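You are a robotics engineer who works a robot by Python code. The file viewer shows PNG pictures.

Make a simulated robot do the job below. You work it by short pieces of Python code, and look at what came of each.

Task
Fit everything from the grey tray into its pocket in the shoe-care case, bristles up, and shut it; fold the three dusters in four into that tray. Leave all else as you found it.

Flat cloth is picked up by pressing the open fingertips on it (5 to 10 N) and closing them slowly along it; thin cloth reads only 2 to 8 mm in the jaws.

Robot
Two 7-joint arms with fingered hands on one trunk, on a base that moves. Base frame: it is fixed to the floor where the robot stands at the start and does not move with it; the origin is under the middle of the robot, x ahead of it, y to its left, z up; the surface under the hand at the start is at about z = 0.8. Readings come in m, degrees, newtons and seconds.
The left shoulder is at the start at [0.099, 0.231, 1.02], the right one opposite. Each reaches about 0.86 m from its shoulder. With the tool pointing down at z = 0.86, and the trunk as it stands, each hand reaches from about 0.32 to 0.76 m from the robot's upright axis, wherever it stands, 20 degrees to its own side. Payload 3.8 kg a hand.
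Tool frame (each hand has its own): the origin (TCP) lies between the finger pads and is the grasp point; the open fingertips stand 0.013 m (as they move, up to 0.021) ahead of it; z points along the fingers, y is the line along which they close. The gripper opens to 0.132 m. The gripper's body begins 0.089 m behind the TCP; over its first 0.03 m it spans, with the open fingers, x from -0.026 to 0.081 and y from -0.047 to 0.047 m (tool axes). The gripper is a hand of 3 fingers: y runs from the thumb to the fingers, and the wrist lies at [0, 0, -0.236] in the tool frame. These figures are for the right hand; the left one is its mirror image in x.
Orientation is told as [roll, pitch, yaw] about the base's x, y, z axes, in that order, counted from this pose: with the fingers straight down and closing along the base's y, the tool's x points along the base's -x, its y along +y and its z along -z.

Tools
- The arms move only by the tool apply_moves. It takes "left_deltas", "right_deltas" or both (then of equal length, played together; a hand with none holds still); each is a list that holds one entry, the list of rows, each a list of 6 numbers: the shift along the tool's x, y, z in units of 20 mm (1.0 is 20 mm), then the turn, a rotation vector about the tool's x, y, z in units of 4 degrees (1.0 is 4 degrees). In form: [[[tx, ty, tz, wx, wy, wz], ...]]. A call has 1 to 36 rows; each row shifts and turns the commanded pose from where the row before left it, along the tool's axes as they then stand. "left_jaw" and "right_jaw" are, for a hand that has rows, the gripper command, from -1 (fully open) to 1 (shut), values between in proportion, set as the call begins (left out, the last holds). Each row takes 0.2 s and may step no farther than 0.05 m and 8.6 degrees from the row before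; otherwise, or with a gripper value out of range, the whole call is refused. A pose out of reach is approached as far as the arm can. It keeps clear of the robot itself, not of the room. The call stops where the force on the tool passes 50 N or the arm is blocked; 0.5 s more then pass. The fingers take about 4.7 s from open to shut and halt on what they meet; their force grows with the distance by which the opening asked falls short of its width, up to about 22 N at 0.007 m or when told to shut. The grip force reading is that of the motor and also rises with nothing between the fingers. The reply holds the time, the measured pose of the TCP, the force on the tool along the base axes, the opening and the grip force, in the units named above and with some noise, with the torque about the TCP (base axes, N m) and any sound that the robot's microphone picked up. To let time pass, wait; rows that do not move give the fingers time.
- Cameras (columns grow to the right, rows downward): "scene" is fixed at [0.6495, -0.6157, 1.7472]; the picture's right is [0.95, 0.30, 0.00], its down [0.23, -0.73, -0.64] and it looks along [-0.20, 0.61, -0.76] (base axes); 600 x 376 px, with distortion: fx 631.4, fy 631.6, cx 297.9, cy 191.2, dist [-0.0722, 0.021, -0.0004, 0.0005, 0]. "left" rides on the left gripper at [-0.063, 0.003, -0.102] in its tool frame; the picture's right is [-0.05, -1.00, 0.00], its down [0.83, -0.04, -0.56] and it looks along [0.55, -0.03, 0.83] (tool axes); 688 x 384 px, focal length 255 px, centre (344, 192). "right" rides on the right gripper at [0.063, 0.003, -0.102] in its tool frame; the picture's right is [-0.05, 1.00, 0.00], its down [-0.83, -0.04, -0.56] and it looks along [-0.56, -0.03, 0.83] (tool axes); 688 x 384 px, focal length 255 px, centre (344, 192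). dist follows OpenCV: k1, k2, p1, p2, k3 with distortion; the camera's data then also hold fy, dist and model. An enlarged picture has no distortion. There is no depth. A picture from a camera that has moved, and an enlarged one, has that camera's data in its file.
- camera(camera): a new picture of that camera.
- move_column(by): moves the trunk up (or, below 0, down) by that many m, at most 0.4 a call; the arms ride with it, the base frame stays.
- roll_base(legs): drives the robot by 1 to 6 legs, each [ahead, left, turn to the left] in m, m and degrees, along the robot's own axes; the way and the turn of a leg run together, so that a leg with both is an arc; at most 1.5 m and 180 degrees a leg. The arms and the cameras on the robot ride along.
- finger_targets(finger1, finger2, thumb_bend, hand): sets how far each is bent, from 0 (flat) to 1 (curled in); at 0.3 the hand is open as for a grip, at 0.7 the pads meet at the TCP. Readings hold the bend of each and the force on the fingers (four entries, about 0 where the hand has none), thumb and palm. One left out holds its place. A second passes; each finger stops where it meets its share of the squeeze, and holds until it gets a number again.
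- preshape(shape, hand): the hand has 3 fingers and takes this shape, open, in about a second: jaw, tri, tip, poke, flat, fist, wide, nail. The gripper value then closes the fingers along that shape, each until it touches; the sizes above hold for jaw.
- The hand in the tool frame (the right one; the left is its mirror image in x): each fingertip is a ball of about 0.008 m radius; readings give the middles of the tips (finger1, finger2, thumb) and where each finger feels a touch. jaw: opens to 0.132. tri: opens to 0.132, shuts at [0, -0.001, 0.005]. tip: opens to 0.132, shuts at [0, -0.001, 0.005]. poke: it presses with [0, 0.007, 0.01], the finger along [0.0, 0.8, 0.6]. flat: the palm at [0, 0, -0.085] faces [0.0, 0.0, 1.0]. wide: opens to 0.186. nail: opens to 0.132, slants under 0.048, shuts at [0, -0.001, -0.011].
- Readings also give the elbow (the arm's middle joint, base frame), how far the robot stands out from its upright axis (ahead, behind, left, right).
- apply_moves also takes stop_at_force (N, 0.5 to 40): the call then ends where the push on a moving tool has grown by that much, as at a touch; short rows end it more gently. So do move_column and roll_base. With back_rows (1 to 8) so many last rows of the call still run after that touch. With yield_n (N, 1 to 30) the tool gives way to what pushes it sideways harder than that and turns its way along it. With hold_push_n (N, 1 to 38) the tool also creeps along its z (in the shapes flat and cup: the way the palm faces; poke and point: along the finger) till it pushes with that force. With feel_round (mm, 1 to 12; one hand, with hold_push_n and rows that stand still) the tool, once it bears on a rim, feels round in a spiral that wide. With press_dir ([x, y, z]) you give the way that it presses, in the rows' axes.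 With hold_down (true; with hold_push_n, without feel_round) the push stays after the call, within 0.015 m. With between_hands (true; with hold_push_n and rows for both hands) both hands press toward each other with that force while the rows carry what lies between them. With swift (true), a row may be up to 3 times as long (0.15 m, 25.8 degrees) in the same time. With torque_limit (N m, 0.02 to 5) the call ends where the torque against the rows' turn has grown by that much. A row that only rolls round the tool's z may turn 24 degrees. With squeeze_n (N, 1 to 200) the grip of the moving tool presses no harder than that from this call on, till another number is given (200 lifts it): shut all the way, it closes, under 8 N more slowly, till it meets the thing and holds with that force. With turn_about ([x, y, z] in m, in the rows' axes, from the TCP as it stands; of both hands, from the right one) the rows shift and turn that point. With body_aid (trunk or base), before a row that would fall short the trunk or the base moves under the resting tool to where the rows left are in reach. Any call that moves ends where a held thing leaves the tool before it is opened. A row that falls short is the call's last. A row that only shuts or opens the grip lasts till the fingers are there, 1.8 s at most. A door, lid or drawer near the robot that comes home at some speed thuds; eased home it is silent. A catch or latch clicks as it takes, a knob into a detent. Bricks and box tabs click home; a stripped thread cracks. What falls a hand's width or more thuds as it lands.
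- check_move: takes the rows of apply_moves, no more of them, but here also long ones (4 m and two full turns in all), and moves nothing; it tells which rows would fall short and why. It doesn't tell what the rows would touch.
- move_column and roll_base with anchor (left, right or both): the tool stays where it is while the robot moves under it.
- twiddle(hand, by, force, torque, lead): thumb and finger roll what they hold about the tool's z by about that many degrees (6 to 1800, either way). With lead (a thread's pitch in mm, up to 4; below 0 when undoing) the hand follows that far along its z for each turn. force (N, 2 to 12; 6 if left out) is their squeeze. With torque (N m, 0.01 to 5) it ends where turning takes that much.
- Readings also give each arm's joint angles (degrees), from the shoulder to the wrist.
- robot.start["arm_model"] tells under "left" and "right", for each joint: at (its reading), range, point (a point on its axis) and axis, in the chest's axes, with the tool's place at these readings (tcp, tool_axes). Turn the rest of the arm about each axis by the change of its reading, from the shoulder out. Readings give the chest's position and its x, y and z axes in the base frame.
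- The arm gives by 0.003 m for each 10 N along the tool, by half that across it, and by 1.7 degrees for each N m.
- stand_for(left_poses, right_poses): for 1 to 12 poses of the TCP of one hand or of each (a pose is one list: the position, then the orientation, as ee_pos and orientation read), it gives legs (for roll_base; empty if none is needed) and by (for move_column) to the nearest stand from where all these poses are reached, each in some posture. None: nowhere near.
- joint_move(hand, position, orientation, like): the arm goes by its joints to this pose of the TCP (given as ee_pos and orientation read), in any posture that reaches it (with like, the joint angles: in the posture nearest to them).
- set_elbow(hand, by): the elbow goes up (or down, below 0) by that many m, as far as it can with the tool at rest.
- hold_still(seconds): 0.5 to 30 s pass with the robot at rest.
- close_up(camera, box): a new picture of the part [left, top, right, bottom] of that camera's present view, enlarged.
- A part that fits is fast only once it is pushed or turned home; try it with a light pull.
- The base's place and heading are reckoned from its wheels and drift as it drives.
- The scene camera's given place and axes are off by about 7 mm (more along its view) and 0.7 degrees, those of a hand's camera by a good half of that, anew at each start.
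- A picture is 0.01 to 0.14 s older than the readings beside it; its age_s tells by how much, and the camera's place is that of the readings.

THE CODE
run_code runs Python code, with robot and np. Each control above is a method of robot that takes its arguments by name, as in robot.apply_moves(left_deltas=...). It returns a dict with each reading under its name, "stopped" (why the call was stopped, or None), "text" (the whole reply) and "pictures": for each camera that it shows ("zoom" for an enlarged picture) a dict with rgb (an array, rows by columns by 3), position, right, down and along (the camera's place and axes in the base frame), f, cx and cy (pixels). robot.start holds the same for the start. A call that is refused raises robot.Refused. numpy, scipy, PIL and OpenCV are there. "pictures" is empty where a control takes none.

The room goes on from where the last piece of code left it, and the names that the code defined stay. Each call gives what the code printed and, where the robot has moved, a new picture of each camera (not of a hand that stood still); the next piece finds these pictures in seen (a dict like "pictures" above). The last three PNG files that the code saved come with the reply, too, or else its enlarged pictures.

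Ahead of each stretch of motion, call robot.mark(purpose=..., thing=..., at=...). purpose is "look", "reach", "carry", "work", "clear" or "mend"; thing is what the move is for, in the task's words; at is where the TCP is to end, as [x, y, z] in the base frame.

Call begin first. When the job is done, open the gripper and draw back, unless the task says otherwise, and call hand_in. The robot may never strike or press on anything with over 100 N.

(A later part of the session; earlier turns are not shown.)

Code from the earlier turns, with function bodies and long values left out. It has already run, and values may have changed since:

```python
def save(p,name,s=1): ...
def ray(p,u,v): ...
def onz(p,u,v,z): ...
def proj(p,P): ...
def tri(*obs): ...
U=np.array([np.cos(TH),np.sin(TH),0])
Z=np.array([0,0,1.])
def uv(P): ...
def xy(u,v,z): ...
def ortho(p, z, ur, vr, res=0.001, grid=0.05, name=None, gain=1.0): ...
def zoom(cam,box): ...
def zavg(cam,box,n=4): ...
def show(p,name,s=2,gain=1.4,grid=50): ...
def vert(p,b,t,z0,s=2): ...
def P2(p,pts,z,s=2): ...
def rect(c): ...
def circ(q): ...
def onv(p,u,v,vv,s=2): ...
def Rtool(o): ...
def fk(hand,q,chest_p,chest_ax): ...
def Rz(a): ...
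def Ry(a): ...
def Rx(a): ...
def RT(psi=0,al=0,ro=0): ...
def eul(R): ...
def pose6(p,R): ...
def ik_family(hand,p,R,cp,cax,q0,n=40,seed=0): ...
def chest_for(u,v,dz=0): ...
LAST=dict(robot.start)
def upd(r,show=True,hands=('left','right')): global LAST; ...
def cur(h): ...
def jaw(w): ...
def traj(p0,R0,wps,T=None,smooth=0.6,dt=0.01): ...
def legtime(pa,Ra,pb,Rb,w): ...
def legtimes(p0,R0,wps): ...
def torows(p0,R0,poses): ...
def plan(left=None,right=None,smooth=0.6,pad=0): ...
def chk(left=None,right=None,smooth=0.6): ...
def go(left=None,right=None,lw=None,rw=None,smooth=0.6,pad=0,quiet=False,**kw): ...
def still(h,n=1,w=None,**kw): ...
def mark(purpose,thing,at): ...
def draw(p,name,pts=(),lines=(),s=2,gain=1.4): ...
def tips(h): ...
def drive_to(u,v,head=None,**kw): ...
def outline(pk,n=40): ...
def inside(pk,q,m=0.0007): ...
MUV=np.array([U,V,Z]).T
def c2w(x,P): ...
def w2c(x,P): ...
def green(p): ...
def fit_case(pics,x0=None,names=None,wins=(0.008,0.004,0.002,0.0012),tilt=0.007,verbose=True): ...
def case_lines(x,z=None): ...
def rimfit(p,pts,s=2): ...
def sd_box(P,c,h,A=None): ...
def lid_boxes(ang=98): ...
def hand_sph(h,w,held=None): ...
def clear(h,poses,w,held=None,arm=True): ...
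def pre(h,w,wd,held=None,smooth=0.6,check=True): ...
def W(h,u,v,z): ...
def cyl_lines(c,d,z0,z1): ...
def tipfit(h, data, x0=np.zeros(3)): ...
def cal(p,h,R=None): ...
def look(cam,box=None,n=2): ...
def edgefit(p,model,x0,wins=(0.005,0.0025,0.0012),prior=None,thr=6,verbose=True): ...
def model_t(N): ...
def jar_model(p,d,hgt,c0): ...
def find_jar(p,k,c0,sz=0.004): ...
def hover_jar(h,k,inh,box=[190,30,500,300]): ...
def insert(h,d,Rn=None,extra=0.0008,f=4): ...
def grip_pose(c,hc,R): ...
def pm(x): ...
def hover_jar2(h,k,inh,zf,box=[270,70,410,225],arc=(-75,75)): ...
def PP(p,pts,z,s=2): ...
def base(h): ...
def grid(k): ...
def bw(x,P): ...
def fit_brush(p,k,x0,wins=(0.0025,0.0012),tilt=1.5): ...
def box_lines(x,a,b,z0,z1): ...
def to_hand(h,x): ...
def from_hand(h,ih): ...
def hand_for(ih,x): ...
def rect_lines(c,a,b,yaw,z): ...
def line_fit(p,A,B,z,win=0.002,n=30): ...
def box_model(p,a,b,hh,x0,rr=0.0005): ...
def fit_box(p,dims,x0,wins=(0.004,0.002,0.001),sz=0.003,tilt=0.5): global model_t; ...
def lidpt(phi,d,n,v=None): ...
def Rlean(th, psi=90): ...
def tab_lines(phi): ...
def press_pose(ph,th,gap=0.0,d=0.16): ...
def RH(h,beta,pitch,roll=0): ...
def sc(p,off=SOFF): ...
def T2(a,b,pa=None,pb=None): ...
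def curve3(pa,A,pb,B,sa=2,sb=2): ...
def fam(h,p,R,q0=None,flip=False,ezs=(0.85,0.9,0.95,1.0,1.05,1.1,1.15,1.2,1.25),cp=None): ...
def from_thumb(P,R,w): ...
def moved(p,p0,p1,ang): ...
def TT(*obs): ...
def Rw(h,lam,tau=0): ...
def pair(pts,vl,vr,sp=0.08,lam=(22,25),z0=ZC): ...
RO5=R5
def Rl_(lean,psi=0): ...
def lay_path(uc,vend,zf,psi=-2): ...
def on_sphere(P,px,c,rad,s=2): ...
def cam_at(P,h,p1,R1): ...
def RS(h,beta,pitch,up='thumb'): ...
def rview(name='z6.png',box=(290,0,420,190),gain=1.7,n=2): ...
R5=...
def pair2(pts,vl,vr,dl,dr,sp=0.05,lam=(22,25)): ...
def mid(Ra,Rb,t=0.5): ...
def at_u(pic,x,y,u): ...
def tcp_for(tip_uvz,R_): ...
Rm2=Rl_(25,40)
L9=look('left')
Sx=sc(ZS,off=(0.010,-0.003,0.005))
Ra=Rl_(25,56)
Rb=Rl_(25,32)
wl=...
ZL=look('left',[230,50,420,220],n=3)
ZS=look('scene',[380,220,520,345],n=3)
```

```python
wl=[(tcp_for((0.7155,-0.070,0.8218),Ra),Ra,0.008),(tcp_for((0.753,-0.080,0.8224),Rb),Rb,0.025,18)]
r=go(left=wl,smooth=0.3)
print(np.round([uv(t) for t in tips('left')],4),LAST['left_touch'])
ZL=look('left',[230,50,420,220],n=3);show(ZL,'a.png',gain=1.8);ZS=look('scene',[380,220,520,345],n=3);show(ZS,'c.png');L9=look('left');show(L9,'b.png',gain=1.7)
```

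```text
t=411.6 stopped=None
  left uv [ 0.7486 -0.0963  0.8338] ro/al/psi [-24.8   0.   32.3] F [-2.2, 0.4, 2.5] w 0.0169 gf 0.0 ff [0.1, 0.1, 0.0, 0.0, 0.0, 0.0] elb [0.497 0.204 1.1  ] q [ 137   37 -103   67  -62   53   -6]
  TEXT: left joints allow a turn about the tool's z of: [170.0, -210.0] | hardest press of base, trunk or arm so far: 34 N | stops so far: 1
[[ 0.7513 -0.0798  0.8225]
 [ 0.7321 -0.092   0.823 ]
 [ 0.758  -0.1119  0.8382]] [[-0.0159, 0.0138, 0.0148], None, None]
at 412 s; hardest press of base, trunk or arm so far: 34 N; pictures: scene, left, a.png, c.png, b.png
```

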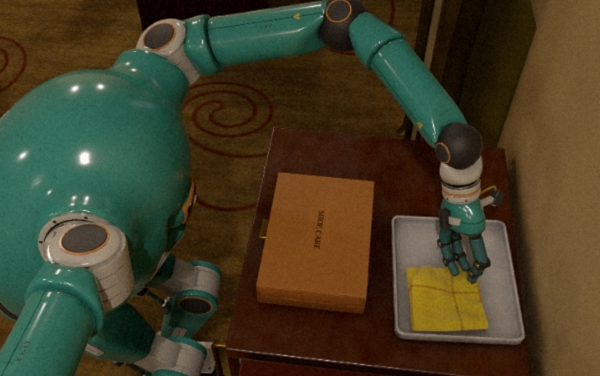

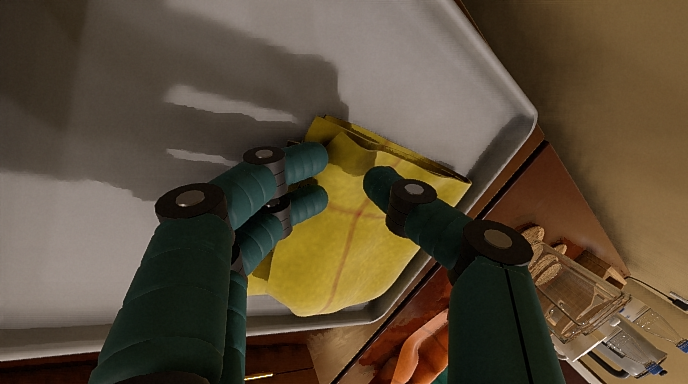

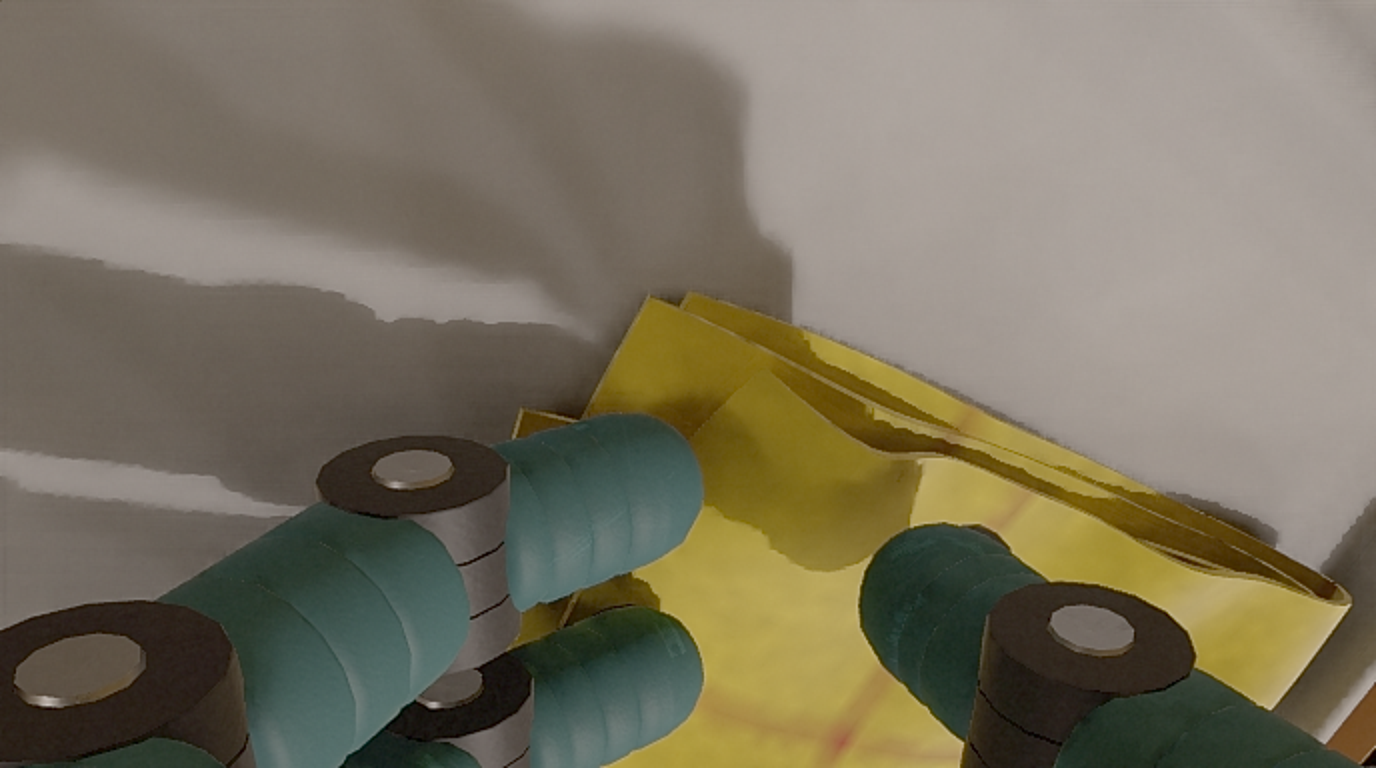

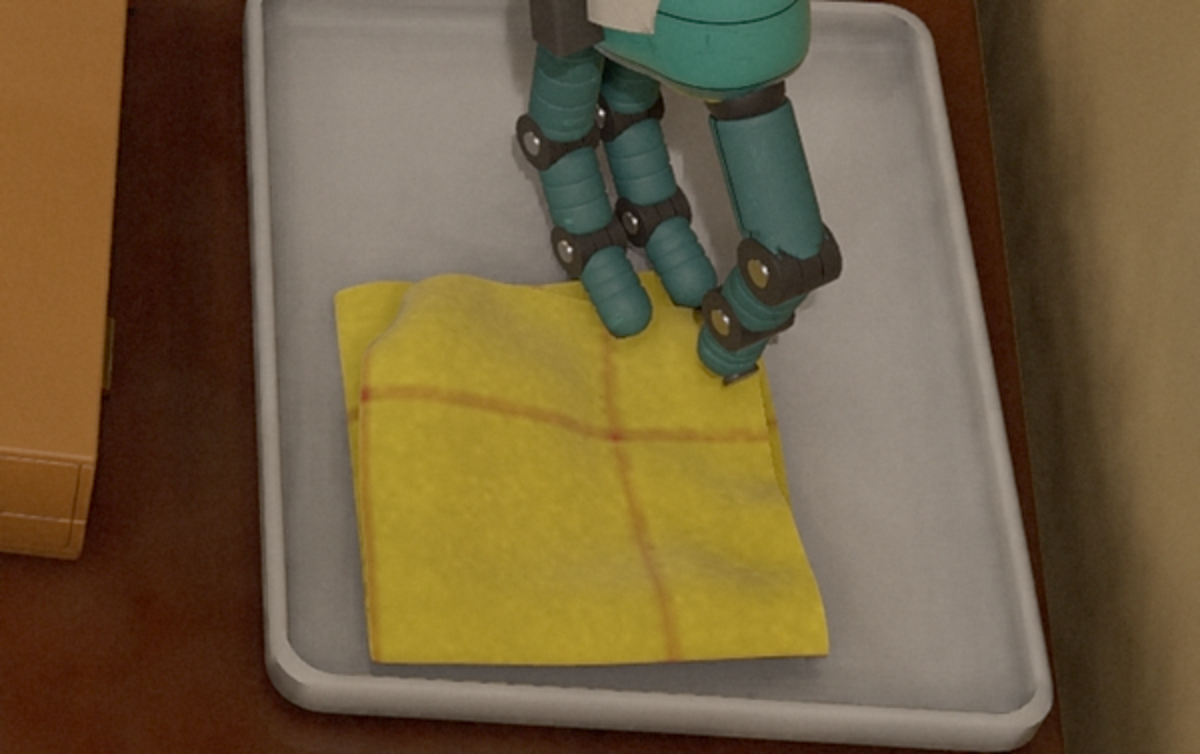

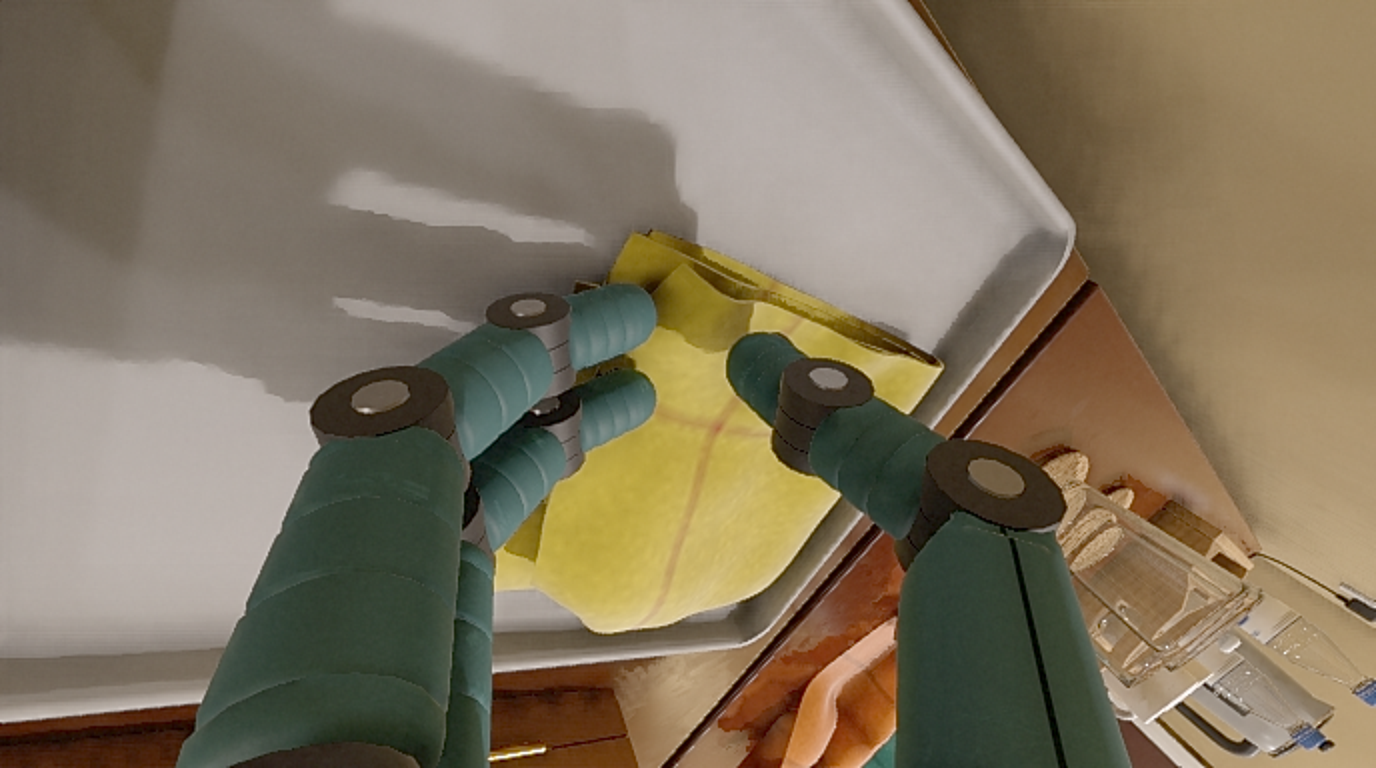

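```python
print(P2(ZL,[(770,372),(520,410),(650,297),(688,294)],0.814))
RT1=look('right',n=4);ZT5=look('right',[225,15,465,215],n=4);show(ZT5,'a.png',gain=1.4)
p,R=cur('right')
print('flap corner',TT((RT1,708,70),(RO5,692,585)))
print('near-right corner',TT((RT1,548,403),(RO5,589,748)))
print('far-left corner',TT((RT1,868,153),(RO5,803,619)))
print('flap edge end',TT((RT1,722,133),(RO5,707,658)))
print('flap cross',TT((RT1,606,118),(RO5,630,654)))
print('coaster', P2(RT1,[(1125,125),(1200,200)],0.79))
print('tea box',TT((RT1,702,411),(RO5,698,752)))
print('knob',TT((RT1,515,407),(RO5,556,709)))
```

```text
[[ 0.7688 -0.0929  0.814 ]
 [ 0.7534 -0.0702  0.814 ]
 [ 0.7694 -0.0764  0.814 ]
 [ 0.7715 -0.0799  0.814 ]]
flap corner (array([ 0.4919, -0.5434,  0.8007]), [0.0005, 0.0005], array([0.0487, 0.0137, 0.1597]))
near-right corner (array([ 0.3995, -0.6982,  0.8005]), [0.0016, 0.0016], array([-0.1036, -0.0788,  0.1327]))
far-left corner (array([ 0.5674, -0.5798,  0.7962]), [0.002, 0.002], array([0.0121, 0.0892, 0.1576]))
flap edge end (array([ 0.4979, -0.5698,  0.8371]), [0.0019, 0.0019], array([0.0292, 0.0197, 0.1193]))
flap cross (array([ 0.4517, -0.5624,  0.8391]), [0.0005, 0.0005], array([ 0.0368, -0.0266,  0.1186]))
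coaster [[ 0.6842 -0.5738  0.79  ]
 [ 0.7297 -0.6087  0.79  ]]
tea box (array([ 0.4854, -0.7085,  0.798 ]), [0.002, 0.002], array([-0.1143,  0.0071,  0.1331]))
knob (array([ 0.3546, -0.728 ,  0.7412]), [0.0004, 0.0004], array([-0.1435, -0.1235,  0.1859]))
at 412 s; hardest press of base, trunk or arm so far: 34 N; pictures: a.png
```

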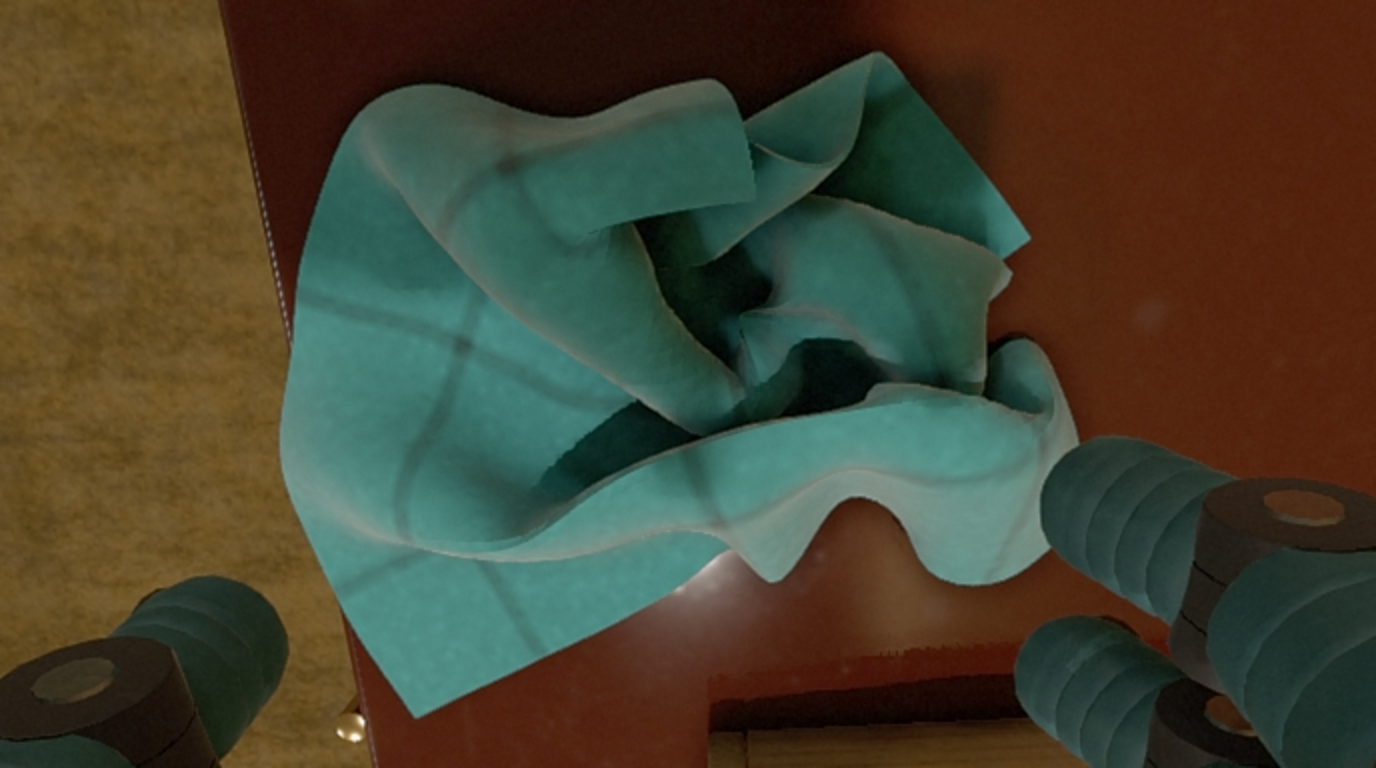

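```python
def ro5(x,y): return (RO5,520+x/4,560+y/4)
print('fold/stripe',TT((ZT5,402,538),ro5(283,632)))
print('upper cross',TT((ZT5,463,345),ro5(330,345)))
print('upper edge stripe',TT((ZT5,300,295),ro5(145,298)))
print('crest stripe',TT((ZT5,690,445),ro5(672,632)))
print('corner',TT((ZT5,417,717),ro5(275,757)))
for z in (0.797,0.80):
    print(z,P2(ZT5,[(417,717),(335,592),(543,657),(730,552),(283,460),(470,550)],z))
    print(' edge',P2(ZT5,[(220,5),(290,340),(350,640),(375,760)],z),P2(RT1,[(590,750)],z))
ortho(ZT5,0.799,(0.34,0.52),(-0.74,-0.58),res=0.0002,grid=0.01,name='c.png',gain=1.5)
ZT6=look('right',[230,130,350,215],n=4);show(ZT6,'a.png',gain=1.3)
```

```text
fold/stripe (array([ 0.4114, -0.6401,  0.821 ]), [0.002, 0.002], array([-0.0428, -0.0669,  0.1228]))
upper cross (array([ 0.424 , -0.5975,  0.7978]), [0.0014, 0.0014], array([-0.005 , -0.0542,  0.1532]))
upper edge stripe (array([ 0.3891, -0.5839,  0.7997]), [0.0015, 0.0015], array([ 0.0087, -0.0891,  0.1537]))
crest stripe (array([ 0.4834, -0.6177,  0.8402]), [0.0016, 0.0016], array([-0.0174,  0.0051,  0.1077]))
corner (array([ 0.3999, -0.6981,  0.8014]), [0.0012, 0.0012], array([-0.1034, -0.0784,  0.1318]))
0.797 [[ 0.397  -0.7003  0.797 ]
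 [ 0.3803 -0.6609  0.797 ]
 [ 0.4363 -0.683   0.797 ]
 [ 0.4907 -0.6545  0.797 ]
 [ 0.3736 -0.6239  0.797 ]
 [ 0.4197 -0.6506  0.797 ]]
 edge [[ 0.3811 -0.5233  0.797 ]
 [ 0.3818 -0.5942  0.797 ]
 [ 0.3818 -0.6753  0.797 ]
 [ 0.3821 -0.714   0.797 ]] [[ 0.3808 -1.0108  0.797 ]]
0.8 [[ 0.3981 -0.6989  0.8   ]
 [ 0.3815 -0.6599  0.8   ]
 [ 0.4368 -0.6818  0.8   ]
 [ 0.4906 -0.6536  0.8   ]
 [ 0.3749 -0.6234  0.8   ]
 [ 0.4204 -0.6498  0.8   ]]
 edge [[ 0.3823 -0.524   0.8   ]
 [ 0.383  -0.5941  0.8   ]
 [ 0.383  -0.6742  0.8   ]
 [ 0.3833 -0.7125  0.8   ]] [[ 0.382  -1.0058  0.8   ]]
at 412 s; hardest press of base, trunk or arm so far: 34 N; pictures: c.png, a.png
```

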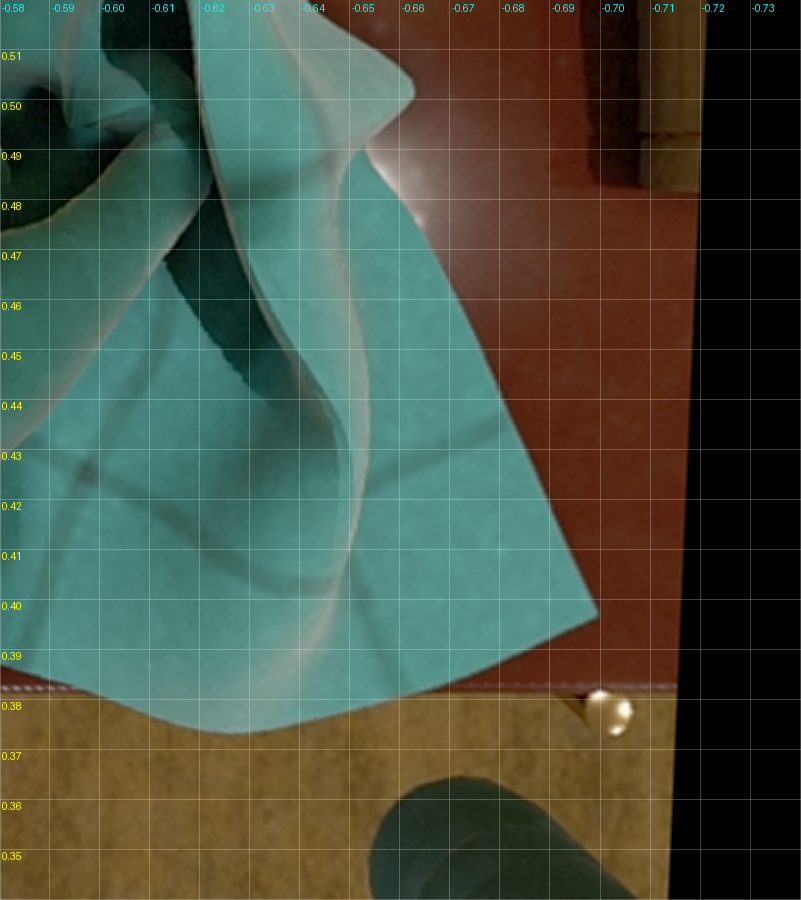

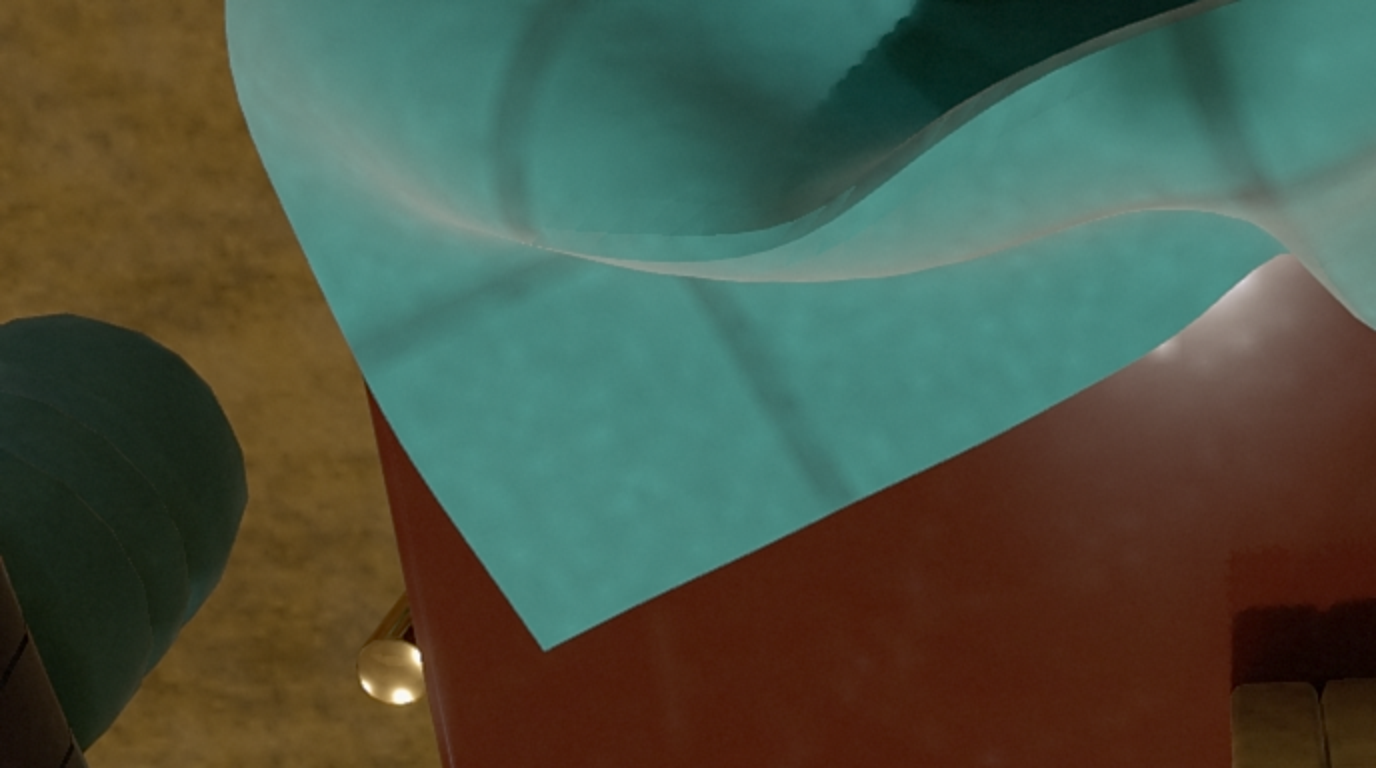

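```python
eH=np.array([0.915,0.404]);eG=np.array([-0.404,0.915]);C0=np.array([0.398,-0.699])
fm=C0+0.029*eH+0.0215*eG;print(fm)
w=0.046
def tcp_f(uvz,R_,w): return xy(*uvz)-R_@np.array([0,w/2+0.008,0.005])
Rg=RS('right',24,55,'fingers');Rg2=RS('right',8,42,'fingers')
print(np.round(uv(Rg[:,0]),2))
pg=tcp_f((*fm,0.809),Rg,w);pg2=tcp_f((0.385,-0.675,0.809),Rg2,w)
print('thumb',uv(pg+Rg@np.array([0,-w/2-0.008,0.004])),uv(pg2+Rg2@np.array([0,-w/2-0.008,0.004])))
fam('right',pg,Rg,ezs=(0.9,1.0,1.05,1.1,1.15,1.2));print();fam('right',pg2,Rg2,ezs=(0.9,1.0,1.05,1.1,1.15,1.2))
pl,Rl=cur('left');pr,Rr=cur('right')
RL0=RH('left',-80,5)
wl=[(pl+0.035*Z,Rl,0.05),(xy(0.66,0.0,0.98),mid(Rl,RL0,0.5),0.15,36),(xy(0.55,0.10,1.07),RL0,0.15,36)]
wr=[(xy(0.44,-0.65,0.92),mid(Rr,Rg,0.5),0.1,30),(pg+0.05*Z,Rg,0.08,30),(pg+0.012*Z,Rg,0.05)]
B,P,rows=plan(wl,wr)
cm=chk(left=wl,right=wr)
cm=chk(right=wr+[(pg,Rg,0.05),(pg2,Rg2,0.05)])
```

```text
[ 0.4158 -0.6676]
[-0.41  0.91  0.  ]
thumb [ 0.3689 -0.6885  0.7743] [ 0.3432 -0.6809  0.7636]
    [ 111  146 -113   95  146  -53  -78] [ 0.05 -0.56  1.1 ]
    [  95  143 -110   95  164  -48  -90] [ 0.08 -0.55  1.14]

23 rows: every row is in reach
left fingertips at the last pose, as now bent (base frame): [[0.539, 0.197, 1.081], [0.538, 0.199, 1.057], [0.506, 0.187, 1.069]]
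right fingertips at the last pose, as now bent (base frame): [[0.539, -0.561, 0.833], [0.552, -0.581, 0.834], [0.472, -0.621, 0.773]]
21 rows: right hand would fall short: row 18, 19, 20 (row 18: joint 2, 5 at its end (1 is at the shoulder); short by 0.007 m and 4.0 degrees; another posture of the arm reaches the last pose; with body_aid the robot looks for a place from which the rows are in reach)
right fingertips at the last pose, as now bent (base frame): [[0.511, -0.578, 0.824], [0.518, -0.601, 0.825], [0.446, -0.613, 0.746]]
at 412 s; hardest press of base, trunk or arm so far: 34 N; pictures: scene
```

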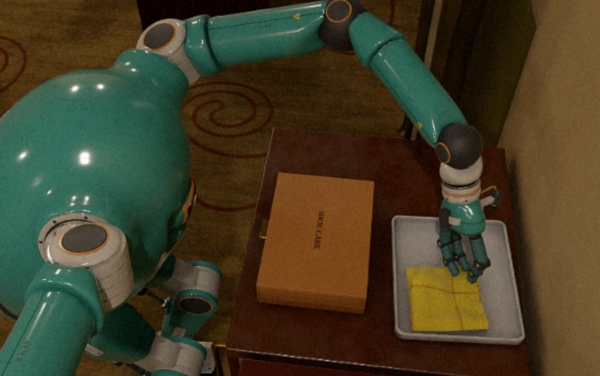

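```python
import io,contextlib
def famq(h,p,R,**k):
    f=io.StringIO()
    with contextlib.redirect_stdout(f): fam(h,p,R,**k)
    return f.getvalue()
for b in (-30,-10,10,30,50,70):
    for pt in (30,45):
        R_=RS('right',b,pt,'fingers');print(b,pt,np.round(uv(xy(0.376,-0.675,0.805)-0.236*R_[:,2]),2));print(famq('right',xy(0.376,-0.675,0.805),R_,ezs=(0.8,0.9,1.0,1.1)),end='')
print(LAST['trunk travel left (down, up)'])
```

```text
-30 30 [ 0.2  -0.57  0.92]
-30 45 [ 0.23 -0.59  0.97]
-10 30 [ 0.17 -0.64  0.92]
-10 45 [ 0.21 -0.65  0.97]
10 30 [ 0.17 -0.71  0.92]
10 45 [ 0.21 -0.7   0.97]
30 30 [ 0.2  -0.78  0.92]
30 45 [ 0.23 -0.76  0.97]
    [ 111  146 -119   89  164  -59  -99] [ 0.05 -0.56  1.1 ]
50 30 [ 0.24 -0.83  0.92]
    [ 149  142 -136   59  155  -93 -110] [ 0.09 -0.58  1.  ]
50 45 [ 0.27 -0.8   0.97]
    [ 147  146 -122   72  133  -89  -96] [ 0.07 -0.58  1.  ]
    [ 115  136 -123   73  164  -78 -114] [ 0.1  -0.58  1.09]
70 30 [ 0.31 -0.87  0.92]
70 45 [ 0.32 -0.83  0.97]
    [ 161  136 -133   55  130 -105 -114] [ 0.14 -0.59  1.  ]
    [ 119  123 -132   58  164  -94 -130] [ 0.17 -0.59  1.07]
[-0.304, 0.178]
at 412 s; hardest press of base, trunk or arm so far: 34 N; pictures: none, as the robot has not moved
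```

```python
for b,pt in ((24,55),(30,55),(35,55),(40,55),(30,60),(40,50)):
    R_=RS('right',b,pt,'fingers');h_=np.array([np.cos(np.radians(b)),np.sin(np.radians(b))])
    d=(fm[0]-0.368)/h_[0]/np.sin(np.radians(pt));w=d-0.016
    pa=tcp_f((*fm,0.809),R_,w);fe=fm-h_*(fm[0]-0.381)/h_[0];pb=tcp_f((*fe,0.811),R_,0)
    print(b,pt,round(w,3),np.round(uv(pa),3),np.round(uv(pb),3))
    print(famq('right',pb,R_,ezs=(1.0,1.05,1.1,1.15)),end='')
    with contextlib.redirect_stdout(io.StringIO()):
        cm=chk(right=[(pa+0.05*Z,R_,0.1,30),(pa,R_,0.05),(pb,R_,0.03),(pb+0.1*Z,R_,0.1)])
    print('   ',cm['text'].split('\n')[0][:200])
```

```text
24 55 0.048 [ 0.389 -0.679  0.795] [ 0.372 -0.687  0.811]
    [ 104  147 -111   94  153  -54  -84] [ 0.05 -0.55  1.12]
    [  94  145 -109   94  164  -52  -91] [ 0.07 -0.55  1.14]
    right hand would fall short: row 21, 23 (row 21: joint 2, 5 at its end (1 is at the shoulder); short by 0.011 m and 1.0 degrees; another posture of the arm reaches the last pose; with body_aid the rob
30 55 0.051 [ 0.389 -0.683  0.794] [ 0.373 -0.692  0.811]
    [ 111  145 -113   88  149  -62  -86] [ 0.06 -0.56  1.1 ]
    [  96  142 -110   88  164  -58  -96] [ 0.08 -0.55  1.14]
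    right hand would fall short: row 24 (row 24: joint 2, 5 at its end (1 is at the shoulder); short by 0.006 m and 1.0 degrees; another posture of the arm reaches the last pose; with body_aid the robot l
35 55 0.055 [ 0.39  -0.686  0.793] [ 0.373 -0.697  0.811]
    [ 129  147 -115   83  134  -73  -82] [ 0.05 -0.57  1.05]
    [ 111  142 -113   83  151  -66  -92] [ 0.07 -0.57  1.1 ]
    [  97  140 -111   84  164  -63 -101] [ 0.09 -0.56  1.13]
    every row is in reach
40 55 0.06 [ 0.39  -0.69   0.791] [ 0.374 -0.703  0.811]
    [ 142  147 -115   77  125  -83  -83] [ 0.06 -0.57  1.01]
    [ 130  144 -116   77  136  -77  -89] [ 0.07 -0.57  1.05]
    [ 110  139 -114   78  154  -70  -99] [ 0.09 -0.57  1.1 ]
    [  98  137 -112   78  164  -68 -105] [ 0.11 -0.57  1.12]
    every row is in reach
30 60 0.048 [ 0.39  -0.683  0.797] [ 0.373 -0.692  0.811]
    [ 120  147 -110   90  133  -66  -75] [ 0.05 -0.56  1.08]
    [ 112  145 -109   90  141  -63  -79] [ 0.06 -0.56  1.1 ]
    [  90  142 -105   90  161  -56  -92] [ 0.09 -0.55  1.15]
    every row is in reach
40 50 0.066 [ 0.389 -0.69   0.787] [ 0.374 -0.703  0.81 ]
    [ 142  147 -118   74  131  -83  -88] [ 0.06 -0.57  1.01]
    [ 130  143 -119   74  143  -77  -94] [ 0.07 -0.58  1.05]
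    [ 109  138 -118   75  163  -71 -106] [ 0.1  -0.57  1.1 ]
    every row is in reach
at 412 s; hardest press of base, trunk or arm so far: 34 N; pictures: scene
```

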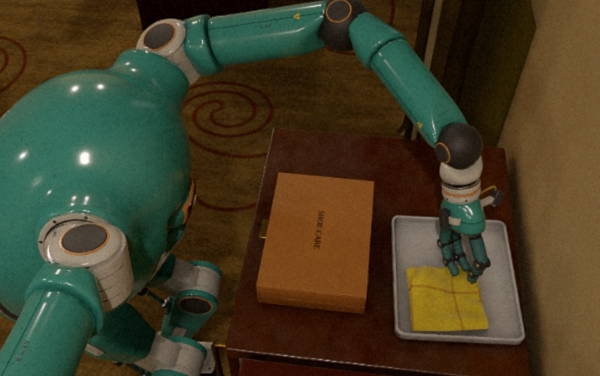

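```python
print('rack cloth corner',TT((R5,85,676),(RO5,76,510)))
Rg=RS('right',35,55,'fingers');wg=0.055;h_=np.array([np.cos(np.radians(35)),np.sin(np.radians(35))])
pg=tcp_f((*fm,0.809),Rg,wg)
wl=[(pl+0.035*Z,Rl,0.05),(xy(0.66,0.0,0.98),mid(Rl,RL0,0.5),0.15,36),(xy(0.55,0.10,1.07),RL0,0.15,36)]
wr=[(xy(0.46,-0.635,0.935),mid(Rr,Rg,0.25),0.1,30),(pg+0.06*Z-0.0*U,Rg,0.08,30),(pg+0.014*Z,Rg,0.05)]
cm=chk(left=wl,right=wr)
B,P,rows=plan(wl,wr)
S_=hand_sph('right',0.07,None)
for p_,R_ in P['right'][::2]:
    Q=(p_+S_[:,:3]@R_.T)@MUV;m=Q[:,0]+S_[:,3]>0.381
    print(np.round(uv(p_),3),'lowest over table',round(float((Q[m,2]-S_[m,3]).min()),3))
```

```text
rack cloth corner (array([-1.0723, -0.9176,  0.0039]), [0.0011, 0.0011], array([-0.4607, -1.5493,  0.8804]))
23 rows: every row is in reach
left fingertips at the last pose, as now bent (base frame): [[0.539, 0.197, 1.081], [0.538, 0.199, 1.057], [0.506, 0.187, 1.069]]
right fingertips at the last pose, as now bent (base frame): [[0.532, -0.562, 0.832], [0.548, -0.58, 0.833], [0.478, -0.634, 0.772]]
[ 0.478 -0.62   0.949] lowest over table 0.934
[ 0.471 -0.626  0.943] lowest over table 0.927
[ 0.459 -0.635  0.934] lowest over table 0.914
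[ 0.443 -0.647  0.915] lowest over table 0.89
[ 0.426 -0.66   0.895] lowest over table 0.866
[ 0.409 -0.672  0.875] lowest over table 0.842
[ 0.393 -0.684  0.856] lowest over table 0.867
[ 0.39  -0.686  0.843] lowest over table 0.855
[ 0.39  -0.686  0.832] lowest over table 0.844
[ 0.39  -0.686  0.821] lowest over table 0.833
[ 0.39  -0.686  0.81 ] lowest over table 0.822
[ 0.39  -0.686  0.807] lowest over table 0.819
at 412 s; hardest press of base, trunk or arm so far: 34 N; pictures: scene
```

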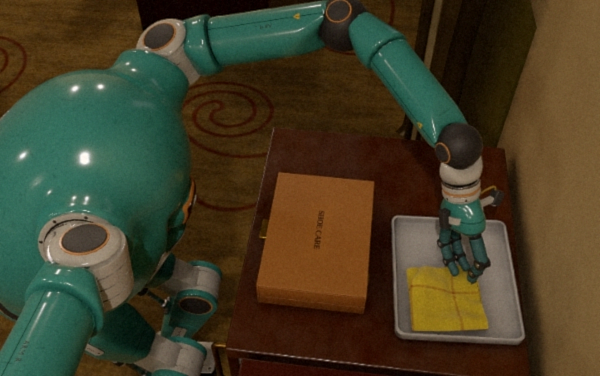

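```python
mark('reach','teal duster',pg)
r=go(left=wl,right=wr,lw=0.03,rw=wg)
R8=look('right',n=3);show(R8,'a.png');ZS=look('scene',[380,220,520,345],n=3);show(ZS,'c.png');L10=look('left');show(L10,'b.png')
print(np.round([uv(t) for t in tips('right')],4))
```

```text
t=416.6 stopped=None
  left uv [0.5488 0.0997 1.0691] ro/al/psi [  2.9 -85.  -82.5] F [-1.5, 0.2, 0.3] w 0.0303 gf 0.0 ff [0.0, 0.0, 0.0, 0.1, 0.0, 0.0] elb [0.26  0.499 1.076] q [  69  106  -27  119    7   40 -173]
  right uv [ 0.3896 -0.6859  0.8067] ro/al/psi [ 34.8   0.  -54.8] F [0.3, -0.2, 0.1] w 0.0547 gf 0.1 ff [0.0, 0.1, 0.0, 0.0, 0.1, 0.0] elb [ 0.055 -0.569  1.044] q [ 132  146 -115   85  132  -71  -79]
  TEXT: left joints allow a turn about the tool's z of: [60.0, -350.0] | right joints allow a turn about the tool's z of: [270.0, -90.0] | hardest press of base, trunk or arm so far: 34 N | stops so far: 1
[[ 0.4094 -0.6576  0.8221]
 [ 0.4209 -0.6776  0.8231]
 [ 0.3673 -0.7016  0.7826]]
at 417 s; hardest press of base, trunk or arm so far: 34 N; pictures: scene, right, left, a.png, c.png, b.png
```

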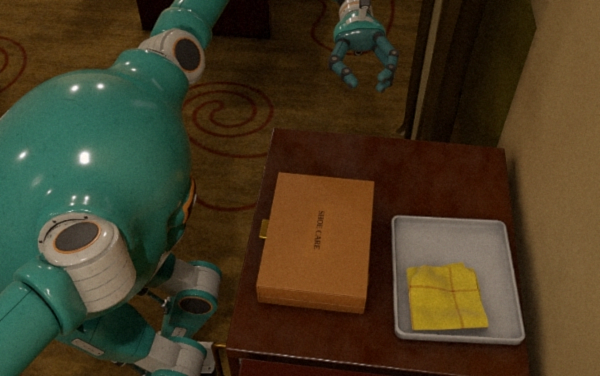

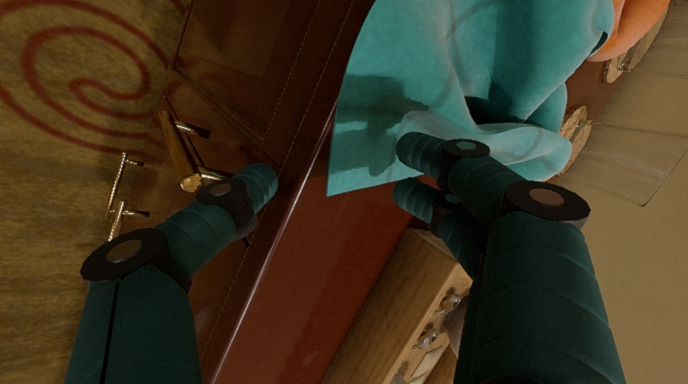

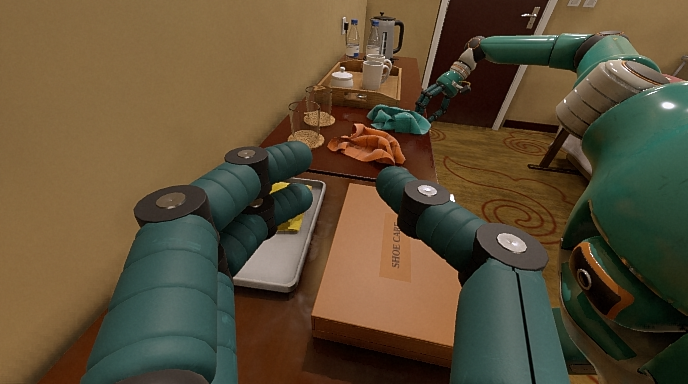

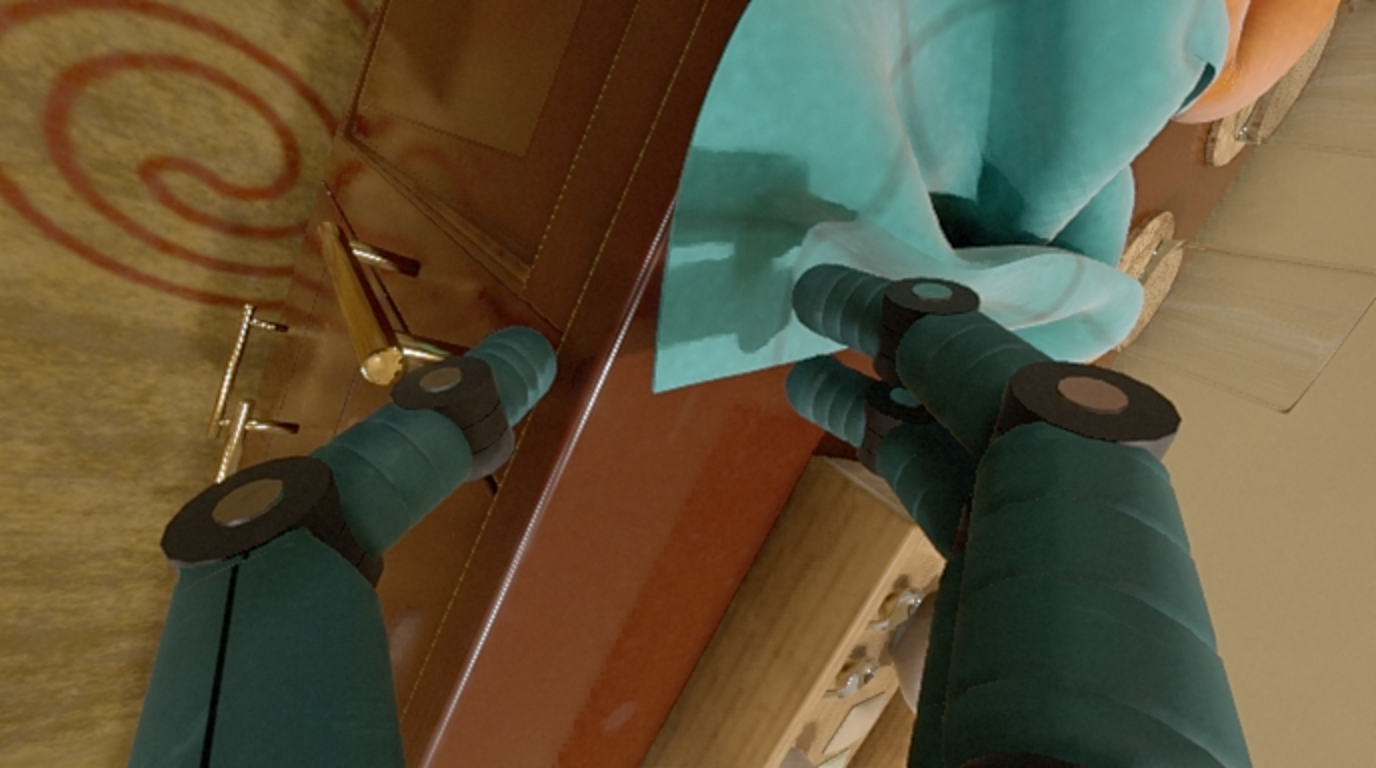

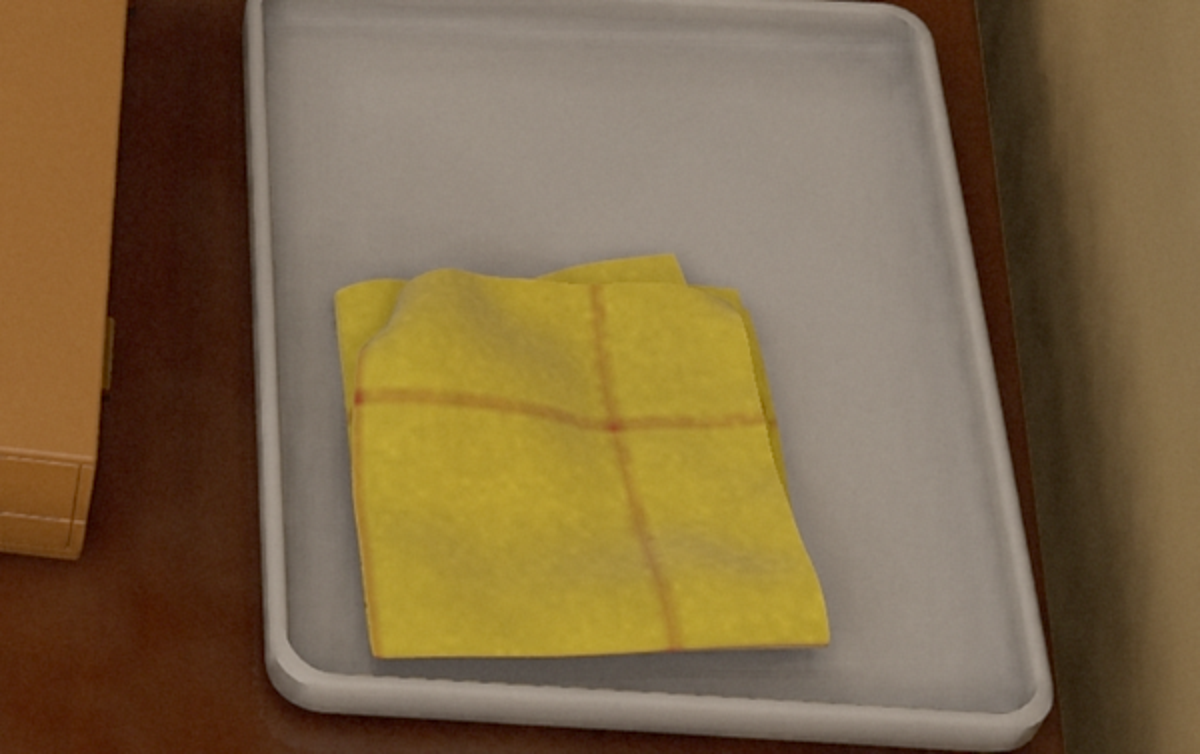

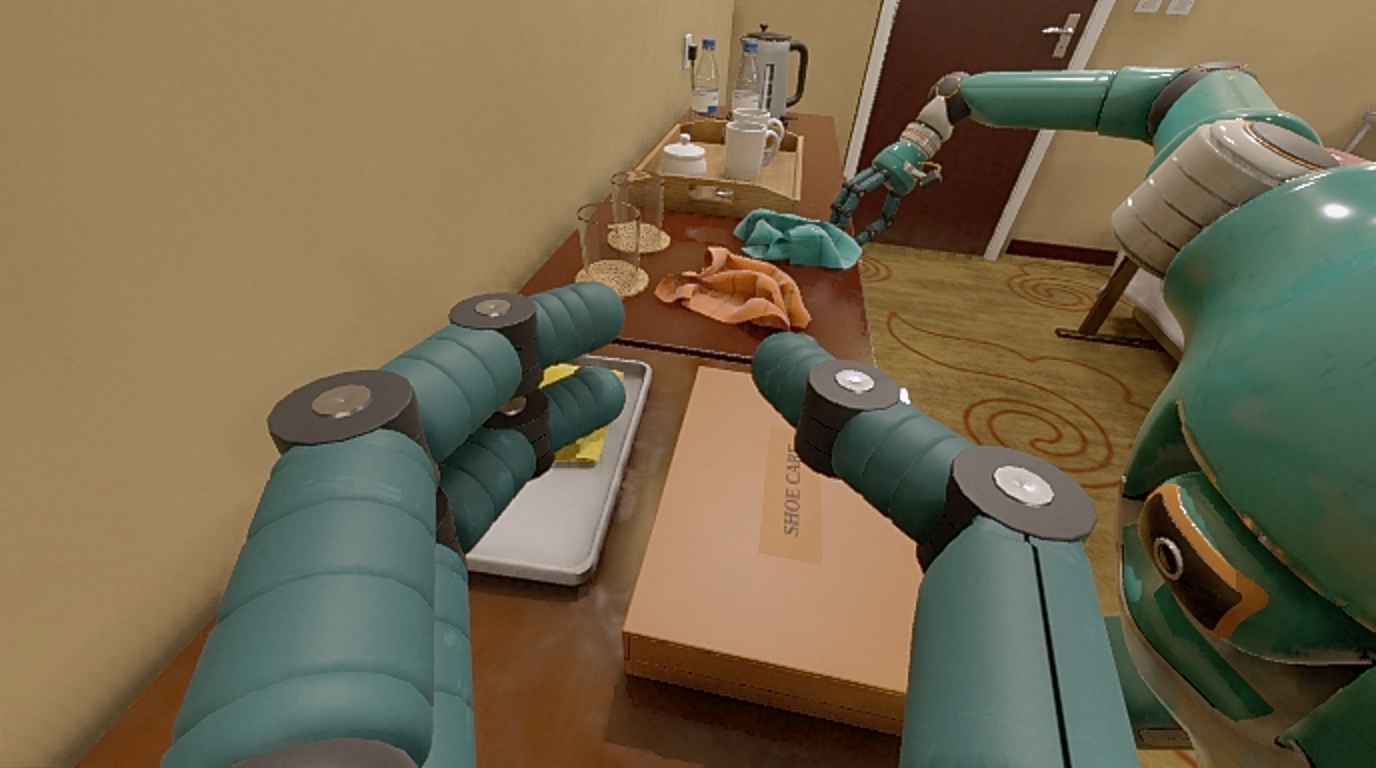

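```python
p,R=cur('right')
print('corner',TT((R8,654,392),(ZT5,417,717)))
for z in (0.797,0.80,0.803):
    print(z,P2(R8,[(654,392),(672,215),(840,350),(668,215),(575,440),(430,760)],z))
Z8=look('right',[310,80,500,230],n=3);show(Z8,'a.png',gain=1.5)
ZLr=look('left',[390,80,460,130],n=3);show(ZLr,'b.png',gain=1.5)
```

```text
corner (array([ 0.3973, -0.6985,  0.7977]), [0.0013, 0.0013], array([-0.0148, -0.0059,  0.0068]))
0.797 [[ 0.3973 -0.6974  0.797 ]
 [ 0.3803 -0.6577  0.797 ]
 [ 0.4633 -0.668   0.797 ]
 [ 0.3793 -0.6581  0.797 ]
 [ 0.3813 -0.7136  0.797 ]
 [ 0.3811 -0.8159  0.797 ]]
0.8 [[ 0.3947 -0.6964  0.8   ]
 [ 0.3782 -0.658   0.8   ]
 [ 0.4586 -0.668   0.8   ]
 [ 0.3773 -0.6584  0.8   ]
 [ 0.3792 -0.7121  0.8   ]
 [ 0.379  -0.8111  0.8   ]]
0.803 [[ 0.392  -0.6954  0.803 ]
 [ 0.3761 -0.6583  0.803 ]
 [ 0.4538 -0.668   0.803 ]
 [ 0.3752 -0.6587  0.803 ]
 [ 0.3771 -0.7106  0.803 ]
 [ 0.3768 -0.8064  0.803 ]]
at 417 s; hardest press of base, trunk or arm so far: 34 N; pictures: a.png, b.png
```

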